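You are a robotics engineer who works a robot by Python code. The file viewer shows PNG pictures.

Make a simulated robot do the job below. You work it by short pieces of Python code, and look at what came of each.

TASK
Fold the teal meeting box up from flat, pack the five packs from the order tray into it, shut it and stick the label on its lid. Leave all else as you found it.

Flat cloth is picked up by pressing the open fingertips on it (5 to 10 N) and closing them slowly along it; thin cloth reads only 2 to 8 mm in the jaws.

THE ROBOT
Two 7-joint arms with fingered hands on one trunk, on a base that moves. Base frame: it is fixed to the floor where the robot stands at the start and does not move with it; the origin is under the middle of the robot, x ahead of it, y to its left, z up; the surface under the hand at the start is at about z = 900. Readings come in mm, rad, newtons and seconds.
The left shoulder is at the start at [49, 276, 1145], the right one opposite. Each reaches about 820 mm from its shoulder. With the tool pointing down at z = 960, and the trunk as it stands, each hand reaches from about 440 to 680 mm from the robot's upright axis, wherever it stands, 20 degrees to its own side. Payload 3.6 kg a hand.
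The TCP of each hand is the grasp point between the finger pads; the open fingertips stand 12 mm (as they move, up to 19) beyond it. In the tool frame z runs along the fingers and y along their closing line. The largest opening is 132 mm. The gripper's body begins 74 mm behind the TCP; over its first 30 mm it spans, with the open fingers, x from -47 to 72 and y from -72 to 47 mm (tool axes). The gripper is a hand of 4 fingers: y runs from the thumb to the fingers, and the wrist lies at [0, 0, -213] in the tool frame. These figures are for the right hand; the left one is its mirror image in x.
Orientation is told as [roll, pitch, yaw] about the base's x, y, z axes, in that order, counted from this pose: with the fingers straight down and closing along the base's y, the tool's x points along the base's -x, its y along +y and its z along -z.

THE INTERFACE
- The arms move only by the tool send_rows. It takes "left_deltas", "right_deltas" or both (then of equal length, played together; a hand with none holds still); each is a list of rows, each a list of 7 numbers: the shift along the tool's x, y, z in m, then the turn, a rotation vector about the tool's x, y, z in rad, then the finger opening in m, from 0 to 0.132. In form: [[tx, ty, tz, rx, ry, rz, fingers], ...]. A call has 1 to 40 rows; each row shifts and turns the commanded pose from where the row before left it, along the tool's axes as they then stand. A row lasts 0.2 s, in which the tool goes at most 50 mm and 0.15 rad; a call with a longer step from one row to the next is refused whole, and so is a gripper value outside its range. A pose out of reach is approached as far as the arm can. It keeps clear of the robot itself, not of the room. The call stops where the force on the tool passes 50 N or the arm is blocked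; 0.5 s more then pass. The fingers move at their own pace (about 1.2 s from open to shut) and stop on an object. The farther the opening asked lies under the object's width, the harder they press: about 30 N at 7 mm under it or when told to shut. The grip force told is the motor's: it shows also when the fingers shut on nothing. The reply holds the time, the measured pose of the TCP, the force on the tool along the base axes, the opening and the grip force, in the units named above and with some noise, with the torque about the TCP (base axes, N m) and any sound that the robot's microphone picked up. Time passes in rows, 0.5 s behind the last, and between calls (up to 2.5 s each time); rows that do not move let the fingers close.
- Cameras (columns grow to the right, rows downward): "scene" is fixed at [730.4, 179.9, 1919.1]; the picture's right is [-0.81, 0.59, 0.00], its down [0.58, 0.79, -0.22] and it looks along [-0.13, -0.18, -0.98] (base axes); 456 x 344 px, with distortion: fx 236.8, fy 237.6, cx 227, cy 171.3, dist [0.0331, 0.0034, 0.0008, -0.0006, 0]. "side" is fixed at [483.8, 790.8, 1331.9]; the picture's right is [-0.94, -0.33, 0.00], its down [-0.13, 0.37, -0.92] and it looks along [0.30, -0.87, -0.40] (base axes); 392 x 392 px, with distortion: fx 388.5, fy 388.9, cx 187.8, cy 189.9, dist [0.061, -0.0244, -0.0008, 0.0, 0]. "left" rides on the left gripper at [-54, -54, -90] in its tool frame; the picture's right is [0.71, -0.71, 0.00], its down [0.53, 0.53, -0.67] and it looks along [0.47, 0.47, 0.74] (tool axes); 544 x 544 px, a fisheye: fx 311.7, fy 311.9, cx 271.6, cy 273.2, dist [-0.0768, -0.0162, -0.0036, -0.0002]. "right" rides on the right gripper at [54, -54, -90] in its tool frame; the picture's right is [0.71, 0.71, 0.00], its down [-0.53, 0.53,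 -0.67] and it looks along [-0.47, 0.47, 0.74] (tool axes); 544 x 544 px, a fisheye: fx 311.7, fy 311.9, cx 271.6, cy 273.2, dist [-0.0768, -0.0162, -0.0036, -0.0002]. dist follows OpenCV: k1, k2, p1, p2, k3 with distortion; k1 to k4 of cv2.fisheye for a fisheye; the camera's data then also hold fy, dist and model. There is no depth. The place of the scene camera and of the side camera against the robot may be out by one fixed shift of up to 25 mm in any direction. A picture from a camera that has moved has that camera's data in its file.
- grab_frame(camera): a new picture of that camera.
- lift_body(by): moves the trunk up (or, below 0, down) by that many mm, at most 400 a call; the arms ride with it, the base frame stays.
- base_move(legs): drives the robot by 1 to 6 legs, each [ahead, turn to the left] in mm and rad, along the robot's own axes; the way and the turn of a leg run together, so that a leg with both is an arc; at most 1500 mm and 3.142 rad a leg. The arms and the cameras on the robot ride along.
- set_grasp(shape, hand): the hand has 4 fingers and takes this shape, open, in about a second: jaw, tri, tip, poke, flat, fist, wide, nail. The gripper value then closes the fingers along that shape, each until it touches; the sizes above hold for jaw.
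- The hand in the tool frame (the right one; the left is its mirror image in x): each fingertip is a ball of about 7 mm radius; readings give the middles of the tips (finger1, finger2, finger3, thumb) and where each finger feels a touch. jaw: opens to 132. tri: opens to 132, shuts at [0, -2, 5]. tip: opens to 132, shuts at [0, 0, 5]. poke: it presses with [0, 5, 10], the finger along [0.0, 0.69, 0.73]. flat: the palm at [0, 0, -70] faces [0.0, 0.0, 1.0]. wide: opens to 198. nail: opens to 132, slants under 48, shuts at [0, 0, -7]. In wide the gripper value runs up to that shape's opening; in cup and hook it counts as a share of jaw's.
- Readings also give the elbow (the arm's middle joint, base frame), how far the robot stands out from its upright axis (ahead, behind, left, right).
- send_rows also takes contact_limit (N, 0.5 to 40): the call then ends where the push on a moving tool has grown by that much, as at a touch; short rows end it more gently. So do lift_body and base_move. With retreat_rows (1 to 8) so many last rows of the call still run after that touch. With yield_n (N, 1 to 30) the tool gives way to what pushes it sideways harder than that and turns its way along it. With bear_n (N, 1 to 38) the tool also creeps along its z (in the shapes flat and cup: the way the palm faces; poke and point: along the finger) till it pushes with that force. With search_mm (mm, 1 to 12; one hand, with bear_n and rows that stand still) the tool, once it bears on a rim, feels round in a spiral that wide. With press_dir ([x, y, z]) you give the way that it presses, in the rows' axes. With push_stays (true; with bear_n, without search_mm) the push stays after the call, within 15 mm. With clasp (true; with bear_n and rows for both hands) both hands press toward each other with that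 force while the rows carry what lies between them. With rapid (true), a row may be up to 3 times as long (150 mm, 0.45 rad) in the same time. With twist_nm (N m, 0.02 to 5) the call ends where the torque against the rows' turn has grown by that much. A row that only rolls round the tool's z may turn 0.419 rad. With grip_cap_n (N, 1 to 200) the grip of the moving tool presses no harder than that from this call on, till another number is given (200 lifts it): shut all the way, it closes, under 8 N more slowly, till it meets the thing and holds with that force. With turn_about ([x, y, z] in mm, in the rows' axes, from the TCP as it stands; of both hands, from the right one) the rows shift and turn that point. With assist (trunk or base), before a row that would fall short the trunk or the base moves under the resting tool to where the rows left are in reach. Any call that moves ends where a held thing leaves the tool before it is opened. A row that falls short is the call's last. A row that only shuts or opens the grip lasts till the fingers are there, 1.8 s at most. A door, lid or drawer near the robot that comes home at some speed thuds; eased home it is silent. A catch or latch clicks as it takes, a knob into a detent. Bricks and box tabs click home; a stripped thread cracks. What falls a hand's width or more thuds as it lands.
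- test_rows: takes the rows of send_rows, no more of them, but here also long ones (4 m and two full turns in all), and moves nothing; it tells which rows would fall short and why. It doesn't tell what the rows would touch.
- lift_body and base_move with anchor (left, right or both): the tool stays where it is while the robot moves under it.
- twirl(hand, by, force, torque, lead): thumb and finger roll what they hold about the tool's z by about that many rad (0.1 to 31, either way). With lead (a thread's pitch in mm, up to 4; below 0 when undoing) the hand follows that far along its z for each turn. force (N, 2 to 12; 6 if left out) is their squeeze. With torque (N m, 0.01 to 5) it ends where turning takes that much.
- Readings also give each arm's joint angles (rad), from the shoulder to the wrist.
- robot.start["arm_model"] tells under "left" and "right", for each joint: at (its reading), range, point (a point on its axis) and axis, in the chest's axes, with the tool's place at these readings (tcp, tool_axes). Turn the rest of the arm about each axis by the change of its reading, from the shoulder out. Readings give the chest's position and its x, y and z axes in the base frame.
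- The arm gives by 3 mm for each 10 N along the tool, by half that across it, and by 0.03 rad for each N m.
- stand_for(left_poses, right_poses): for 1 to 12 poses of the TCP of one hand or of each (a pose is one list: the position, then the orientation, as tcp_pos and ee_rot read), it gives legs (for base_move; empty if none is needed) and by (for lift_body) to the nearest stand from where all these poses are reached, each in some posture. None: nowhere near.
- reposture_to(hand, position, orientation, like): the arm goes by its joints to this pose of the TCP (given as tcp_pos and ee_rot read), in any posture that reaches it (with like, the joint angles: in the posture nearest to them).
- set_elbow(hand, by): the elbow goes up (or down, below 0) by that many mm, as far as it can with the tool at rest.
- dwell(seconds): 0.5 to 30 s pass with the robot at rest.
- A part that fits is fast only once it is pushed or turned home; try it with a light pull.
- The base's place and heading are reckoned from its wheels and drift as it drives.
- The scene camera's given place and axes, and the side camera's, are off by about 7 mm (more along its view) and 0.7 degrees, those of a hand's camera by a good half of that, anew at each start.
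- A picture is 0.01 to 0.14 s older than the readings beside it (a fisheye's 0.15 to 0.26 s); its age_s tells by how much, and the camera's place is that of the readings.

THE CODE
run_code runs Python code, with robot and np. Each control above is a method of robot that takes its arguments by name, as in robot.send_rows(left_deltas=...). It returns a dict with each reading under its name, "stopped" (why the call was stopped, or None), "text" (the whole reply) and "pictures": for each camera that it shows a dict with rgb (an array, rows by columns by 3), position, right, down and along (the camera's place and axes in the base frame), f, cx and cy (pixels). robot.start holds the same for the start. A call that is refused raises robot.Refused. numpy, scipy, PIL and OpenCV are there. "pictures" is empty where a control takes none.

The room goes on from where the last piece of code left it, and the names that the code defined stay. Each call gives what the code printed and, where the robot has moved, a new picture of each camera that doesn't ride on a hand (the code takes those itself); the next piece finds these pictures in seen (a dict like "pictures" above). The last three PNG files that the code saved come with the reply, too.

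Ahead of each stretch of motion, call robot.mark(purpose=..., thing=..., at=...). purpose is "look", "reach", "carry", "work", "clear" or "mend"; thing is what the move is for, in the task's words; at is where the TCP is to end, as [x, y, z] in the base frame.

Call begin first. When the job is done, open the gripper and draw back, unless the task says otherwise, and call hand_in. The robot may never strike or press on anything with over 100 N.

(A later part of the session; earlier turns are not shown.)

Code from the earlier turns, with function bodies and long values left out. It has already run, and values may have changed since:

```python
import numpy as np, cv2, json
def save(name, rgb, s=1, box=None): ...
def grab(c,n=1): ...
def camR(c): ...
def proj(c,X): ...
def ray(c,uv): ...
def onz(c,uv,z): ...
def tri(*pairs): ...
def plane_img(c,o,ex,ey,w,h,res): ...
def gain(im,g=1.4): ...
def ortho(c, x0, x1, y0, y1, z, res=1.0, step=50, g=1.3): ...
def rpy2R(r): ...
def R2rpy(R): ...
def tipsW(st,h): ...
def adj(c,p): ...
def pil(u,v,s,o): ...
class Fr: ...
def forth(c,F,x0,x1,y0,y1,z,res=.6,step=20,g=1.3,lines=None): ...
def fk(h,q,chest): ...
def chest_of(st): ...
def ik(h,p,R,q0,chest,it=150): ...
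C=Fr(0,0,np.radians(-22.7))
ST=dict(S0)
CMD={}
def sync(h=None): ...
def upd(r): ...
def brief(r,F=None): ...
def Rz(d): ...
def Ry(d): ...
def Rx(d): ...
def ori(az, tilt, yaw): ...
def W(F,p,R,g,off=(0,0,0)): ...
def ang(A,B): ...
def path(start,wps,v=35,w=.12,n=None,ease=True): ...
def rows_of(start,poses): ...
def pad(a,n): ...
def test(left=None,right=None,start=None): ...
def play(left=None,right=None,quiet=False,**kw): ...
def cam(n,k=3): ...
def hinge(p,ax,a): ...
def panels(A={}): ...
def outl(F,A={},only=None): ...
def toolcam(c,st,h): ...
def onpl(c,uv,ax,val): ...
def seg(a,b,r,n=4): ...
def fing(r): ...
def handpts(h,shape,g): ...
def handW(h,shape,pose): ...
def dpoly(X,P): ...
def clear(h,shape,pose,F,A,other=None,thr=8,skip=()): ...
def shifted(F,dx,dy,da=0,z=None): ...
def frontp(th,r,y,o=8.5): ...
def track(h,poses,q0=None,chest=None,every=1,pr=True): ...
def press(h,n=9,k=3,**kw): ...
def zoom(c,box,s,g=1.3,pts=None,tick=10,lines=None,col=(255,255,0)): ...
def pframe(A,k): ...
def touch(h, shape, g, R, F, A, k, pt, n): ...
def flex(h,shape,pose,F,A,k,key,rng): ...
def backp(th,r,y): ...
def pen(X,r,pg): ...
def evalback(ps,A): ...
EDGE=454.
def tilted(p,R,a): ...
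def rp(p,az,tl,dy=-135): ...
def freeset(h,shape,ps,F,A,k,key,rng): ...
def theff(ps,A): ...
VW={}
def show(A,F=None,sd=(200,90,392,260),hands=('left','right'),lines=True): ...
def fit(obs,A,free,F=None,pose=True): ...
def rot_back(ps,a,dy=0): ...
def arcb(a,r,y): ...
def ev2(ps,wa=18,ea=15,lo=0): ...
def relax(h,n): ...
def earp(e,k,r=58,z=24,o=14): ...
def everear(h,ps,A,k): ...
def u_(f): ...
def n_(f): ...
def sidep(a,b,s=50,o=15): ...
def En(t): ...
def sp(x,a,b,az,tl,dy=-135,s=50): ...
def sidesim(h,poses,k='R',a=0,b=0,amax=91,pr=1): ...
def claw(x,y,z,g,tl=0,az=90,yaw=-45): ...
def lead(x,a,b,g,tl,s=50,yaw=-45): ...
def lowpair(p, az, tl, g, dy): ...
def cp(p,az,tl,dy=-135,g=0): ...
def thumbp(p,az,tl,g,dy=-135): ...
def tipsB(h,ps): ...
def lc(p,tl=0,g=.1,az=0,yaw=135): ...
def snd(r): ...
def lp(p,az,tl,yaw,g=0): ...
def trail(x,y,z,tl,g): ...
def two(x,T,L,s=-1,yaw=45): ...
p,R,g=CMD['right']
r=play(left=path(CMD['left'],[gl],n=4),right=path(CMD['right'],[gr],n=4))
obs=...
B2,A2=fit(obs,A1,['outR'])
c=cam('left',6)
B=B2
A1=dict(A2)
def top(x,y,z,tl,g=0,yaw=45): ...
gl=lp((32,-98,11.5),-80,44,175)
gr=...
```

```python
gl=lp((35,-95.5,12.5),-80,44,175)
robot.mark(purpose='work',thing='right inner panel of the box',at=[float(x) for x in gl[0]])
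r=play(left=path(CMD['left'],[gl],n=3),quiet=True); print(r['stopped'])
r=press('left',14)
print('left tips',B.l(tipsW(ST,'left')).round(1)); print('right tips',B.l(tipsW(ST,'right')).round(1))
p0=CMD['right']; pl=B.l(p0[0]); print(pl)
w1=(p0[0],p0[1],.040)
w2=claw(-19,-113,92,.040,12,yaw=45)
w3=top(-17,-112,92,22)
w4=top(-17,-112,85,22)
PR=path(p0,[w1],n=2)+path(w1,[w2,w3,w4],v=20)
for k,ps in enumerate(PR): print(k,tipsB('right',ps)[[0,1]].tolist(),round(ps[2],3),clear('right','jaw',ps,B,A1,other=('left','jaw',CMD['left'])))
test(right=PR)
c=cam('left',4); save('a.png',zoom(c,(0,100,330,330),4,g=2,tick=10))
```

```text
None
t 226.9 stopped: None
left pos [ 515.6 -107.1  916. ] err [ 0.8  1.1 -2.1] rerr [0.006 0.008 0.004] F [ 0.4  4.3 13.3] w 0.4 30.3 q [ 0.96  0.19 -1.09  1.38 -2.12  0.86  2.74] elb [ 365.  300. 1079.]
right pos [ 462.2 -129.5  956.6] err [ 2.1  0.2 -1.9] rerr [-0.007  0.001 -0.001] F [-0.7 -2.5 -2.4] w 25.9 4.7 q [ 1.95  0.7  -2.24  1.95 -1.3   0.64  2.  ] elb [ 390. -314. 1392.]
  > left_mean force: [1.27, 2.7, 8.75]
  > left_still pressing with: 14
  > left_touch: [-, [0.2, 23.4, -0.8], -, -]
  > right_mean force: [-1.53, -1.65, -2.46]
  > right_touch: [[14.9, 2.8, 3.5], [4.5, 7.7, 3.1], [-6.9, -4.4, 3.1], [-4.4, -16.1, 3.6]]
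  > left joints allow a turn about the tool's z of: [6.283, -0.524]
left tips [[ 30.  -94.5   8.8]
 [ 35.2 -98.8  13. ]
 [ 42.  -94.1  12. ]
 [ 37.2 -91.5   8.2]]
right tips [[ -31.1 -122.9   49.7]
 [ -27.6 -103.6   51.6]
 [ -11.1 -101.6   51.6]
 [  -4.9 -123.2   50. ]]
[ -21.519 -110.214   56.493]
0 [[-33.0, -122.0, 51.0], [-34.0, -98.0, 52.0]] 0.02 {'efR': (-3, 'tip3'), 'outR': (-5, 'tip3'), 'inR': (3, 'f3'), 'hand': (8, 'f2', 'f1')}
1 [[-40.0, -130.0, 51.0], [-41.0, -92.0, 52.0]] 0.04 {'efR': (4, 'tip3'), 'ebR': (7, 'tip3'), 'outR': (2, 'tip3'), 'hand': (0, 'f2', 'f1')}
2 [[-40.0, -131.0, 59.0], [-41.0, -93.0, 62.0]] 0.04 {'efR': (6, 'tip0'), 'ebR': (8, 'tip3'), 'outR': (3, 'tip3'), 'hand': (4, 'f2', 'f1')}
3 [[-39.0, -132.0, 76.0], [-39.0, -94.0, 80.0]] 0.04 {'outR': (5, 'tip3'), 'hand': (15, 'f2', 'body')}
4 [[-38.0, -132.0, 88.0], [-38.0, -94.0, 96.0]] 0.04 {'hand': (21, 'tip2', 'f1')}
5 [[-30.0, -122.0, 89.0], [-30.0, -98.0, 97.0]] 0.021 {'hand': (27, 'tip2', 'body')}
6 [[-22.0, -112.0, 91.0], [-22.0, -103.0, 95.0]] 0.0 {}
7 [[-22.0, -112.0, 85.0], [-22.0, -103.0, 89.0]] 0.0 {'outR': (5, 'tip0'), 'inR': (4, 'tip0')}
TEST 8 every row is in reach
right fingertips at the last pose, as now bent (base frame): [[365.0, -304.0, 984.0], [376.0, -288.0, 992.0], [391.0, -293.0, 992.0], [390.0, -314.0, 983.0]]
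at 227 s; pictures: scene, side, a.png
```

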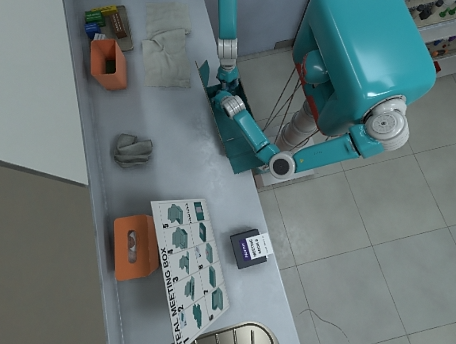

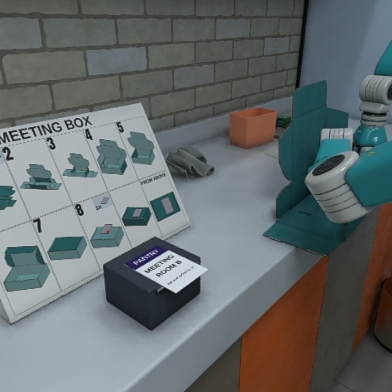

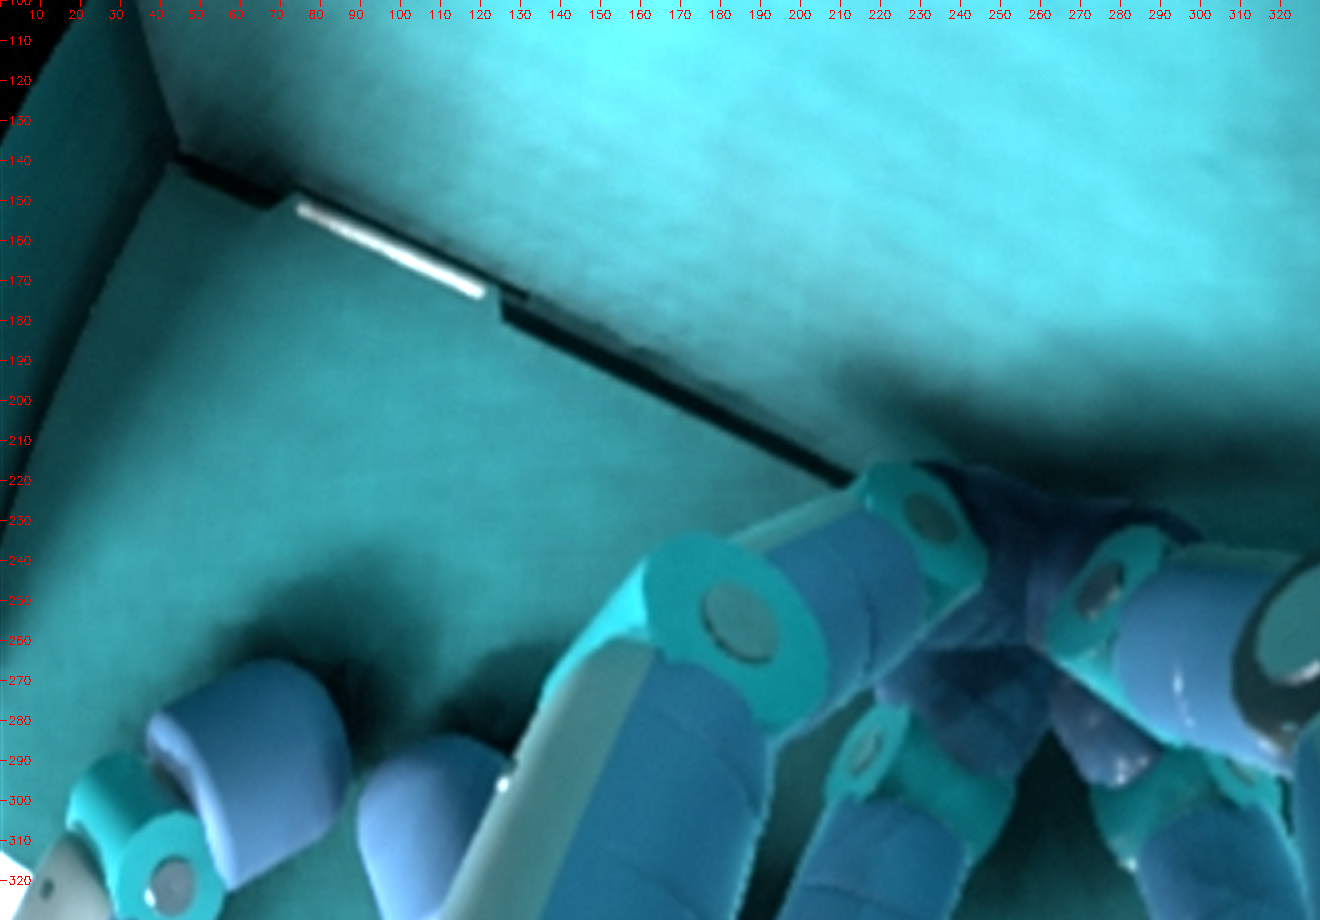

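```python
p0=CMD['right']
w1=(p0[0]+B.R@np.array([-5,-3,0.]),p0[1],.031)
w2=claw(-24,-114,88,.031,12,yaw=45)
w3=top(-16,-112.5,91,22)
w4=top(-16,-112.5,86,22)
PR=path(p0,[w1],n=2)+[w1]+path(w1,[w2,w3,w4],v=20)
for k,ps in enumerate(PR): print(k,tipsB('right',ps)[[0,1]].tolist(),round(ps[2],3),clear('right','jaw',ps,B,A1,other=('left','jaw',CMD['left'])))
robot.mark(purpose='clear',thing='right double wall of the box',at=[float(x) for x in w1[0]])
r=play(right=PR[:3],grip_cap_n=200); snd(r)
if not r['stopped']:
    robot.mark(purpose='reach',thing='top of the right double wall',at=[float(x) for x in w4[0]])
    r=play(right=PR[3:]+[w4]); snd(r)
show(A1)
c=cam('left',4); save('a.png',zoom(c,(0,100,330,400),4,g=2,tick=10))
```

```text
0 [[-34.0, -122.0, 51.0], [-35.0, -101.0, 52.0]] 0.015 {'efR': (-3, 'tip3'), 'outR': (-5, 'tip3'), 'inR': (0, 'f1'), 'hand': (13, 'f2', 'f1')}
1 [[-42.0, -129.0, 51.0], [-43.0, -98.0, 52.0]] 0.031 {'efR': (4, 'tip3'), 'outR': (2, 'tip3'), 'inR': (4, 'f1'), 'hand': (10, 'f2', 'f1')}
2 [[-42.0, -129.0, 51.0], [-43.0, -98.0, 52.0]] 0.031 {'efR': (4, 'tip3'), 'outR': (2, 'tip3'), 'inR': (4, 'f1'), 'hand': (10, 'f2', 'f1')}
3 [[-42.0, -130.0, 60.0], [-42.0, -98.0, 62.0]] 0.031 {'efR': (6, 'tip3'), 'outR': (3, 'tip3'), 'inR': (4, 'f1'), 'hand': (12, 'f2', 'body')}
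4 [[-41.0, -130.0, 78.0], [-41.0, -99.0, 83.0]] 0.031 {'outR': (5, 'tip3'), 'inR': (7, 'tip1'), 'hand': (23, 'f2', 'body')}
5 [[-36.0, -126.0, 86.0], [-36.0, -99.0, 94.0]] 0.025 {'outR': (7, 'tip0'), 'hand': (29, 'tip2', 'body')}
6 [[-22.0, -114.0, 91.0], [-22.0, -103.0, 95.0]] 0.002 {}
7 [[-21.0, -112.0, 86.0], [-21.0, -103.0, 90.0]] 0.0 {'outR': (6, 'tip0'), 'inR': (5, 'tip0')}
t 228.6 stopped: None
left pos [ 515.3 -107.2  914.7] err [-0.3 -0.  -1.3] rerr [-0.002 -0.001 -0.   ] F [-1.6  3.  13.4] w 0.4 30.3 q [ 0.96  0.19 -1.09  1.38 -2.12  0.85  2.74] elb [ 365.  300. 1079.]
right pos [ 456.5 -132.8  957.4] err [ 1.3  0.2 -1.1] rerr [-0.006 -0.001 -0.001] F [0.6 2.4 0.6] w 27.9 0.1 q [ 1.96  0.71 -2.26  1.98 -1.31  0.63  2.02] elb [ 389. -318. 1391.]
  > left_still pressing with: 14
  > left_touch: [-, [0.3, 22.7, -1.0], -, -]
  > right_touch: [-, [4.6, 10.7, 3.0], [-10.4, -3.3, 4.1], -]
  > right joints allow a turn about the tool's z of: [1.396, -5.061]
t 230.3 stopped: None
left pos [ 515.2 -107.1  914.7] err [-0.4  0.1 -1.3] rerr [-0.002 -0.001 -0.   ] F [-0.9  2.6 13.7] w 0.4 29.0 q [ 0.96  0.19 -1.09  1.38 -2.12  0.85  2.74] elb [ 365.  300. 1079.]
right pos [ 467.3 -129.1  993.5] err [ 1.8 -0.1 -1. ] rerr [-0.004 -0.003  0.002] F [ 0.7 -2.6  3.9] w 3.5 0.0 q [ 1.82  1.   -2.09  2.   -1.12  0.57  1.67] elb [ 361. -405. 1371.]
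  > left_still pressing with: 14
  > left_touch: [-, [-0.1, 23.2, -2.8], -, -]
  > right_touch: [[8.1, -1.3, 11.0], -, -, [0.8, -10.3, 12.2]]
  > right joints allow a turn about the tool's z of: [2.094, -4.712]
at 230 s; pictures: scene, side, b.png, c.png, a.png
```

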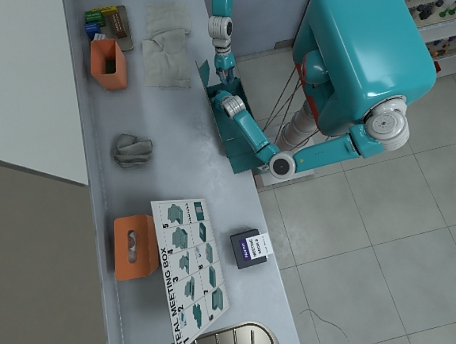

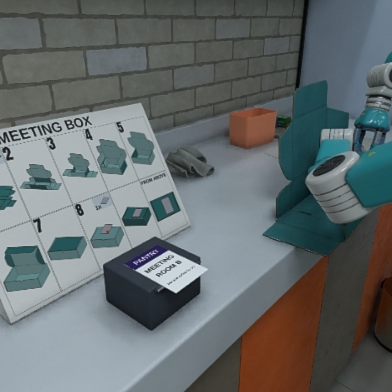

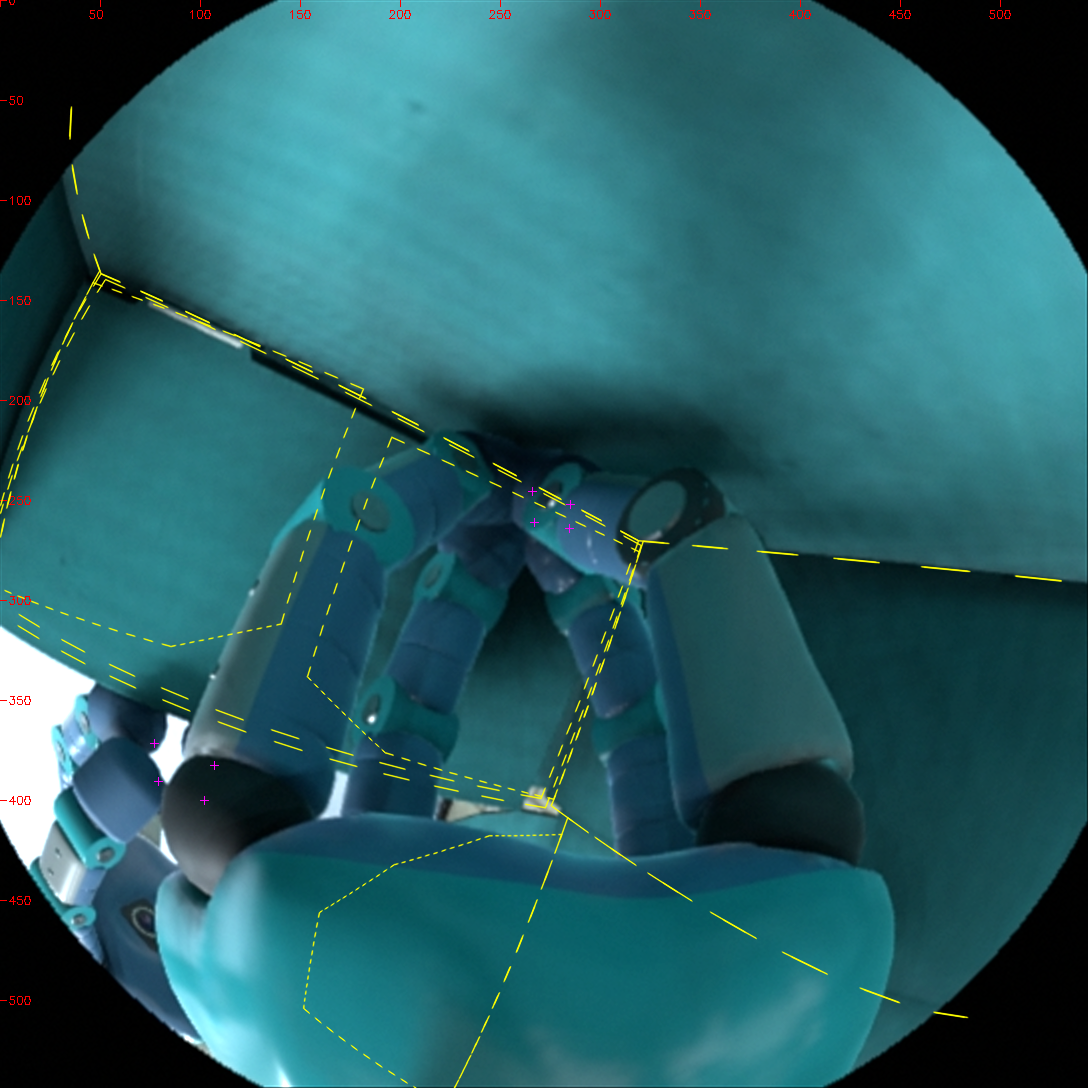

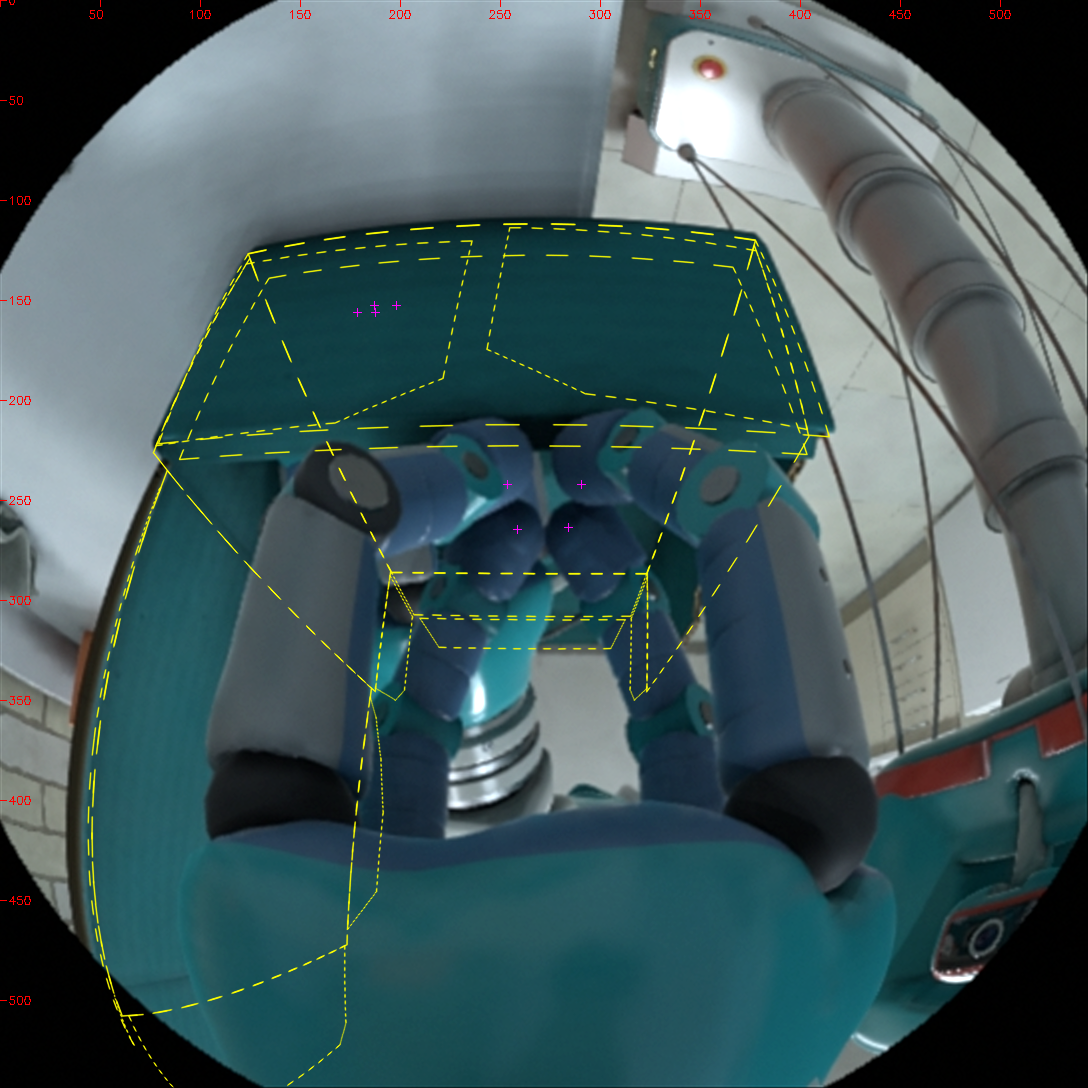

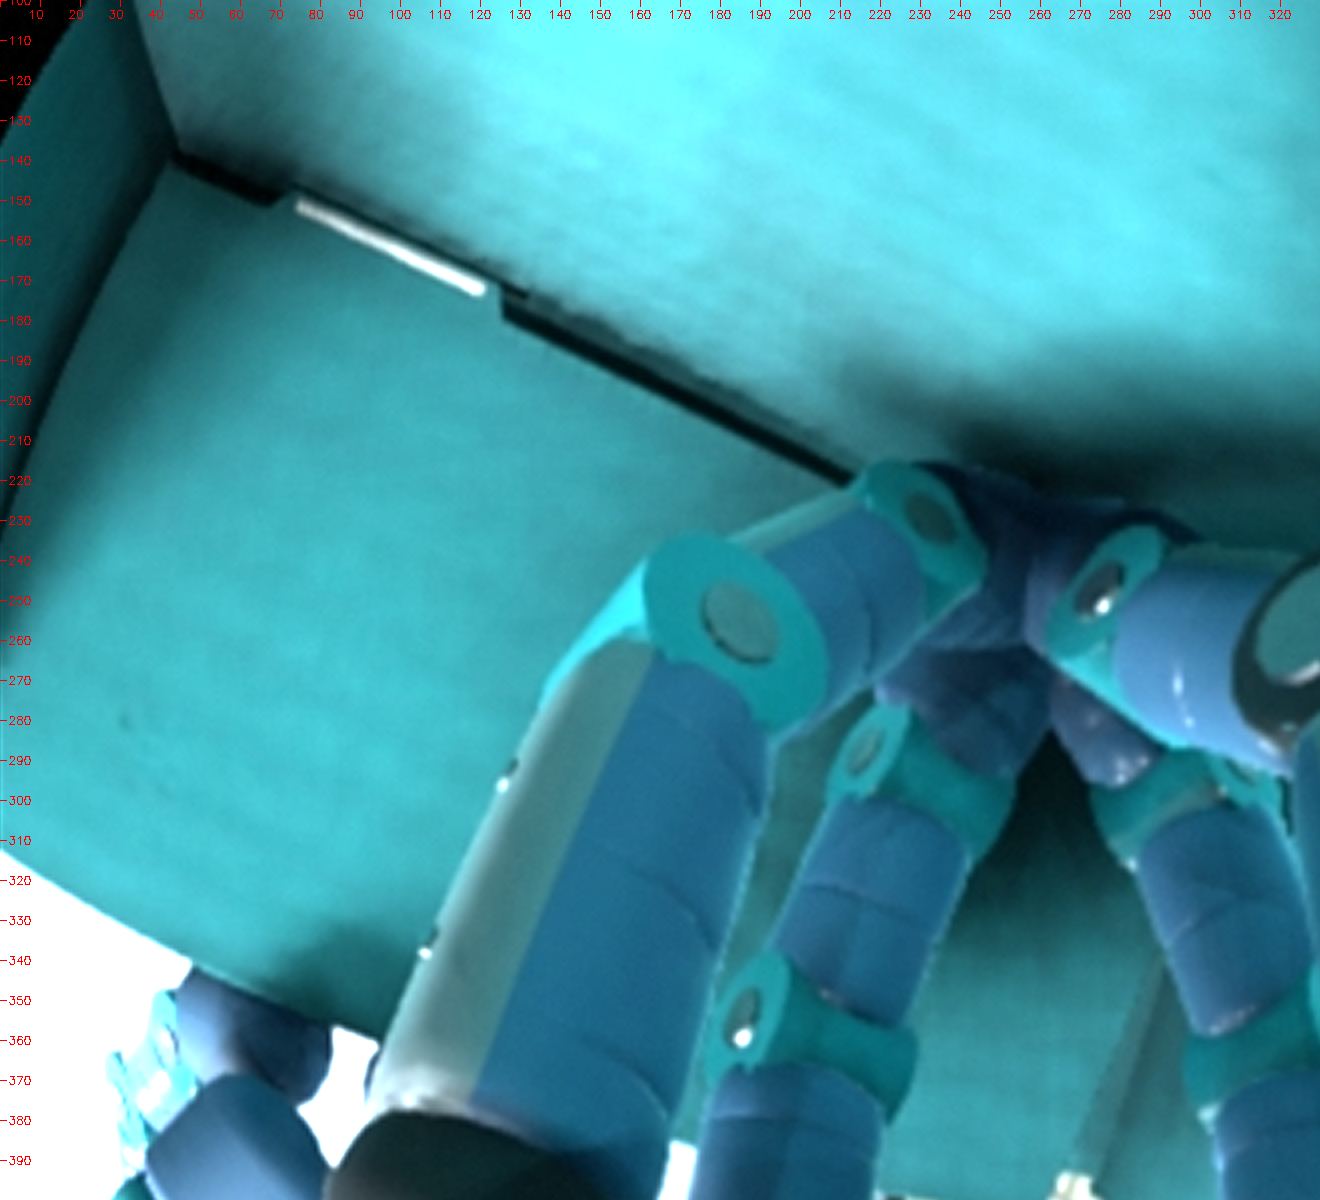

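```python
robot.mark(purpose='work',thing='tabs of the right inner panel',at=[float(x) for x in CMD['right'][0]-[0,0,4]])
print('before',B.l(tipsW(ST,'right')).round(1).tolist())
r=press('right',28,k=6); snd(r)
print('after',B.l(tipsW(ST,'right')).round(1).tolist())
c=cam('left',4); save('a.png',zoom(c,(0,100,330,400),4,g=2,tick=10))
c=cam('right',3); save('b.png',zoom(c,(50,80,450,320),3,g=1.8,tick=20))
```

```text
before [[-21.9, -114.5, 84.6], [-19.8, -102.3, 87.5], [-9.4, -102.7, 88.1], [-7.7, -113.4, 84.0]]
t 231.6 stopped: None
left pos [ 515.1 -107.   914.7] err [-0.5  0.1 -1.3] rerr [ 0.    -0.003  0.   ] F [ 0.7  3.1 14.4] w 0.4 29.4 q [ 0.96  0.19 -1.09  1.38 -2.12  0.85  2.74] elb [ 365.  300. 1079.]
right pos [ 469.2 -131.1  990.4] err [ 3.7 -2.1 -4.1] rerr [-0.004 -0.019  0.001] F [  2.8 -10.1  27.2] w 0.0 29.7 q [ 1.82  1.   -2.09  1.99 -1.13  0.55  1.68] elb [ 360. -406. 1370.]
  > left_mean force: [1.55, 3.3, 13.99]
  > left_still pressing with: 14
  > left_touch: [-, [0.1, 23.9, -1.5], -, -]
  > right_mean force: [0.04, -7.62, 19.55]
  > right_still pressing with: 28
  > right joints allow a turn about the tool's z of: [2.269, -4.712]
after [[-15.8, -114.2, 83.7], [-16.1, -106.8, 84.3], [-8.7, -106.4, 84.6], [-10.4, -114.3, 83.9]]
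at 232 s; pictures: scene, side, a.png, b.png
```

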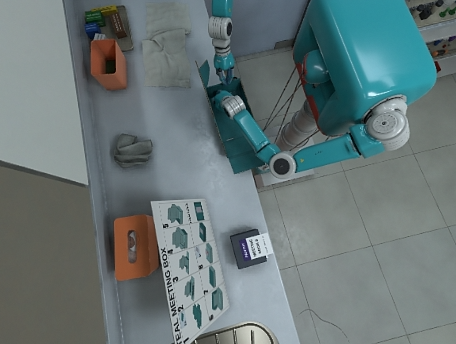

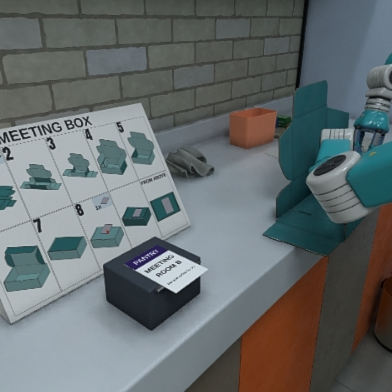

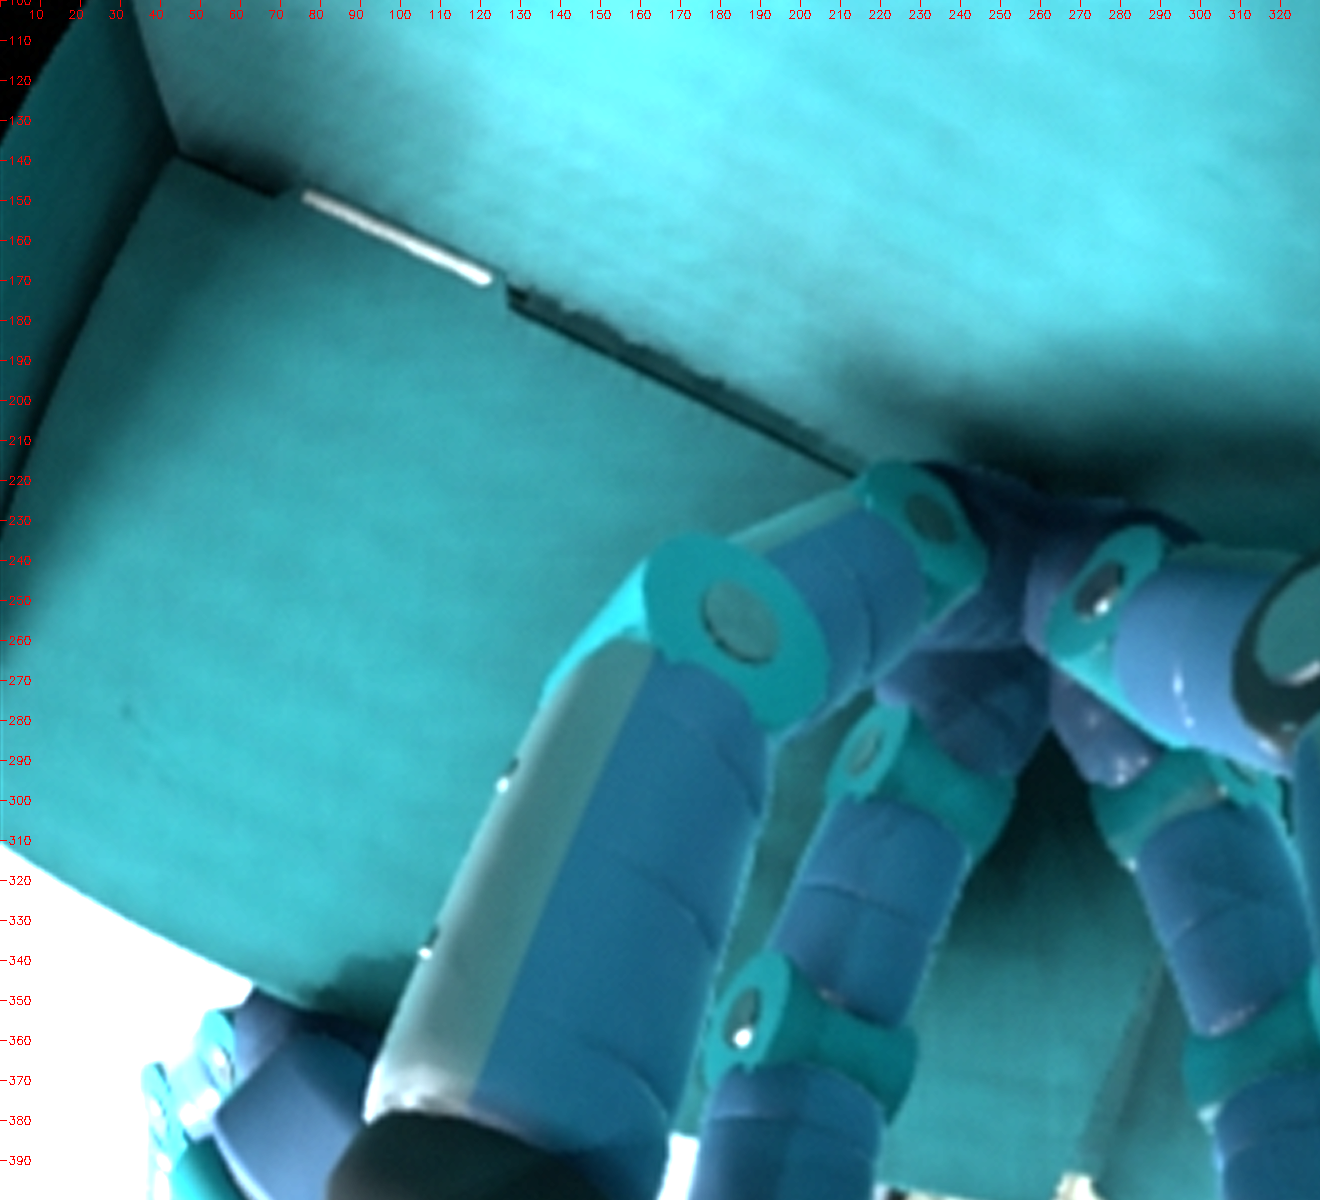

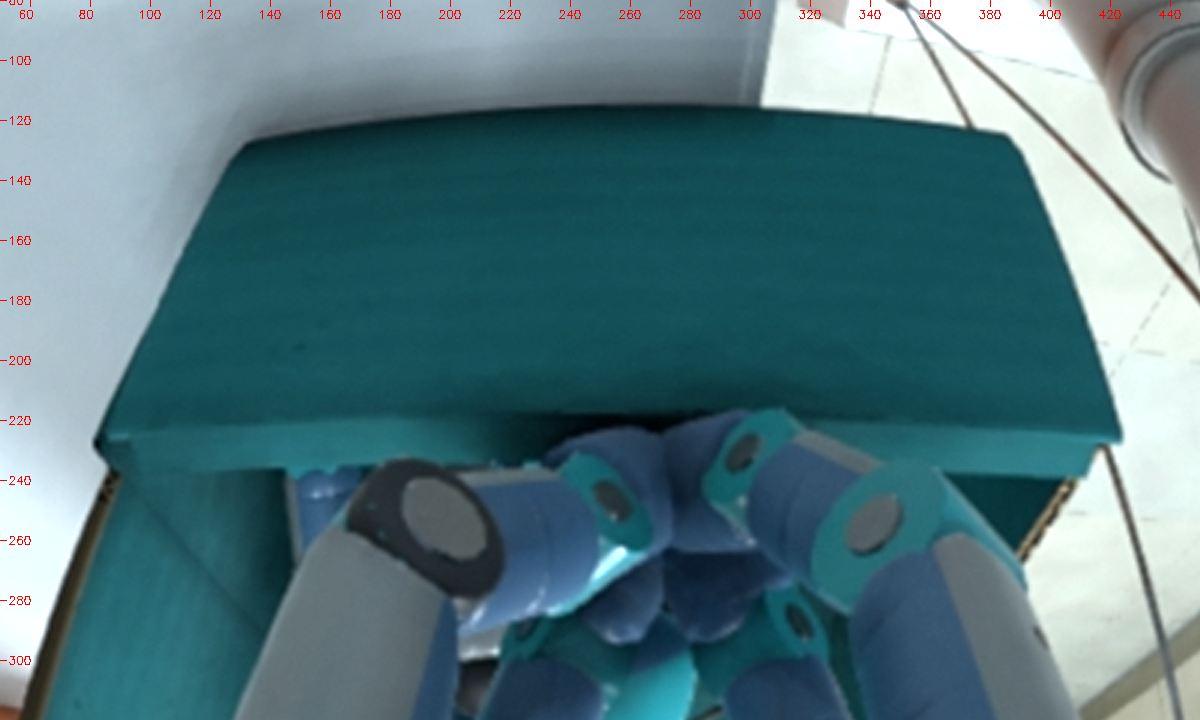

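```python
c=cam('left',8); save('a.png',zoom(c,(30,120,150,200),11,g=2.2,tick=10))
save('b.png',zoom(c,(30,120,150,200),11,g=4.5,tick=10))
print('cam',B.l(c['position']).round(1))
for uv in [(76.5,148.5),(122.5,170),(45,138),(127,171),(127,176),(133,172),(180,200),(180,203)]:
    v=ray(c,uv)[0]; o=B.l(c['position']); d=B.R.T@v
    print(uv,'on y=-109.5',(o+d*(-109.5-o[1])/d[1]).round(1),'on z=1',(o+d*(1-o[2])/d[2]).round(1))
```

```text
cam [-23.3   9.1  33.1]
(76.5, 148.5) on y=-109.5 [ -56.5 -109.5    2.1] on z=1 [ -57.6 -113.5    1. ]
(122.5, 170) on y=-109.5 [ -32.7 -109.5    2.1] on z=1 [ -33.1 -113.9    1. ]
(45, 138) on y=-109.5 [ -74.9 -109.5    3.3] on z=1 [ -78.9 -118.6    1. ]
(127, 171) on y=-109.5 [ -30.8 -109.5    1.7] on z=1 [ -31.  -112.3    1. ]
(127, 176) on y=-109.5 [ -29.8 -109.5    3.5] on z=1 [ -30.4 -119.6    1. ]
(133, 172) on y=-109.5 [ -28.3 -109.5    1.1] on z=1 [ -28.4 -109.8    1. ]
(180, 200) on y=-109.5 [  -5.5 -109.5    2.9] on z=1 [  -4.4 -117.     1. ]
(180, 203) on y=-109.5 [  -5.  -109.5    4. ] on z=1 [  -3.1 -121.7    1. ]
at 232 s; pictures: a.png, b.png
```

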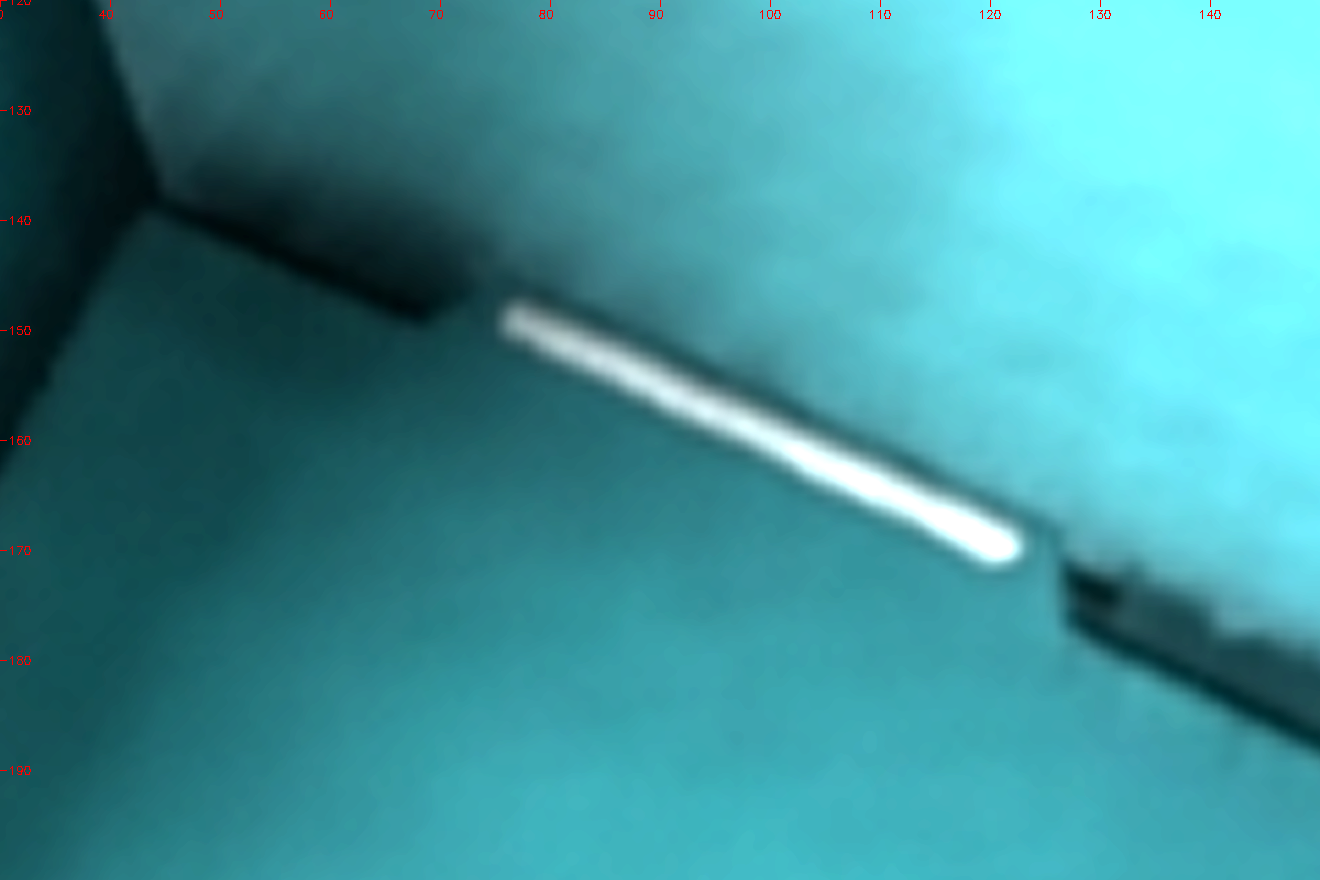

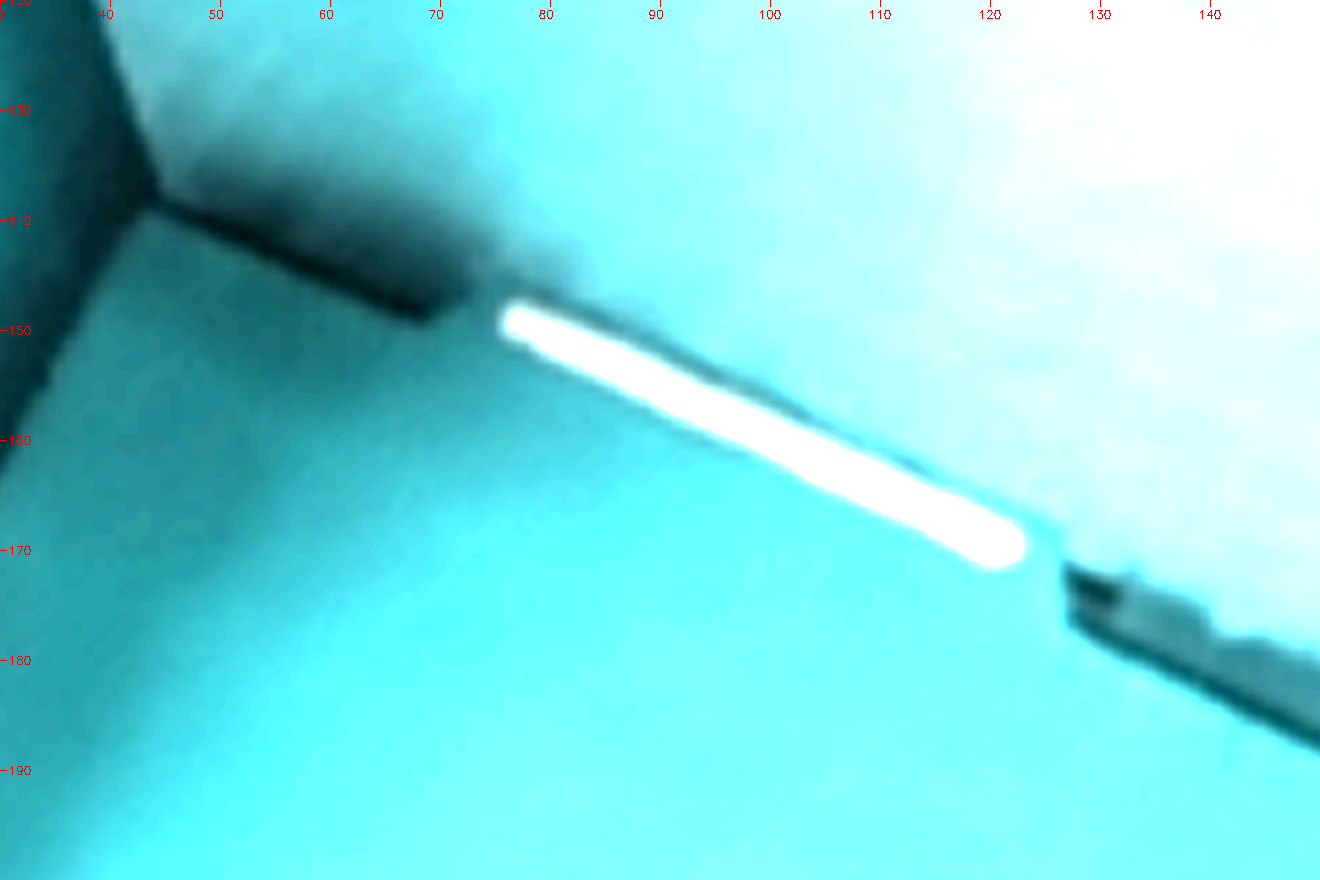

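```python
p=np.array(ST['left_tcp_pos'],float); relax('left',14); R=CMD['left'][1]
a=(p+B.R@np.array([0,-.5,1.5]),R,0); b=(p+B.R@np.array([0,-8.5,1.5]),R,0)
robot.mark(purpose='work',thing='tabs of the right inner panel',at=[float(x) for x in b[0]])
r=play(left=path(CMD['left'],[a],n=2)); snd(r)
if not r['stopped']:
    r=play(left=path(a,[b],n=8,ease=False),contact_limit=22); snd(r)
print('right',B.l(tipsW(ST,'right')).round(1).tolist());print('left',B.l(tipsW(ST,'left')).round(1).tolist())
c=cam('left',6); save('a.png',zoom(c,(20,110,160,210),9,g=2.2,tick=10)); save('c.png',zoom(c,(0,0,544,544),2,g=1.6,tick=50))
c=cam('right',3); save('b.png',zoom(c,(50,80,450,320),3,g=1.8,tick=20))
```

```text
t 232.6 stopped: None
left pos [ 513.3 -106.7  917.1] err [-1.8  0.8  0.9] rerr [0.009 0.005 0.002] F [ 0.2  1.  -0.8] w 0.4 30.2 q [ 0.96  0.19 -1.09  1.39 -2.12  0.87  2.75] elb [ 365.  301. 1080.]
right pos [ 469.3 -131.   990.3] err [ 0.1  0.  -0.1] rerr [0.001 0.001 0.001] F [ 1.3 -8.8 27.7] w 0.0 30.0 q [ 1.82  1.   -2.09  1.99 -1.13  0.55  1.68] elb [ 360. -406. 1370.]
  > left_touch: [-, [0.1, 23.4, -2.2], -, -]
  > right_still pressing with: 28
  > left joints allow a turn about the tool's z of: [6.283, -0.524]
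t 234.5 stopped: None
left pos [ 512.3 -112.3  918.3] err [-3.3  3.2  2.1] rerr [0.006 0.006 0.   ] F [-3.3 11.3  2.6] w 0.4 30.2 q [ 0.96  0.17 -1.09  1.37 -2.12  0.87  2.75] elb [ 365.  296. 1081.]
right pos [ 469.3 -130.9  990.3] err [ 0.1  0.1 -0.1] rerr [-0.001  0.001 -0.   ] F [  2.6 -10.4  26.6] w 0.0 29.7 q [ 1.82  1.   -2.09  1.99 -1.13  0.55  1.68] elb [ 360. -406. 1370.]
  > left_touch: [-, [0.0, 21.8, -2.4], -, -]
  > right_still pressing with: 28
  > left joints allow a turn about the tool's z of: [6.283, -0.524]
right [[-15.8, -114.0, 83.6], [-16.1, -106.7, 84.2], [-8.6, -106.2, 84.5], [-10.3, -114.2, 83.8]]
left [[26.4, -99.4, 11.1], [31.9, -102.4, 14.7], [37.8, -100.5, 13.9], [33.6, -96.5, 10.5]]
at 235 s; pictures: scene, side, a.png, c.png, b.png
```

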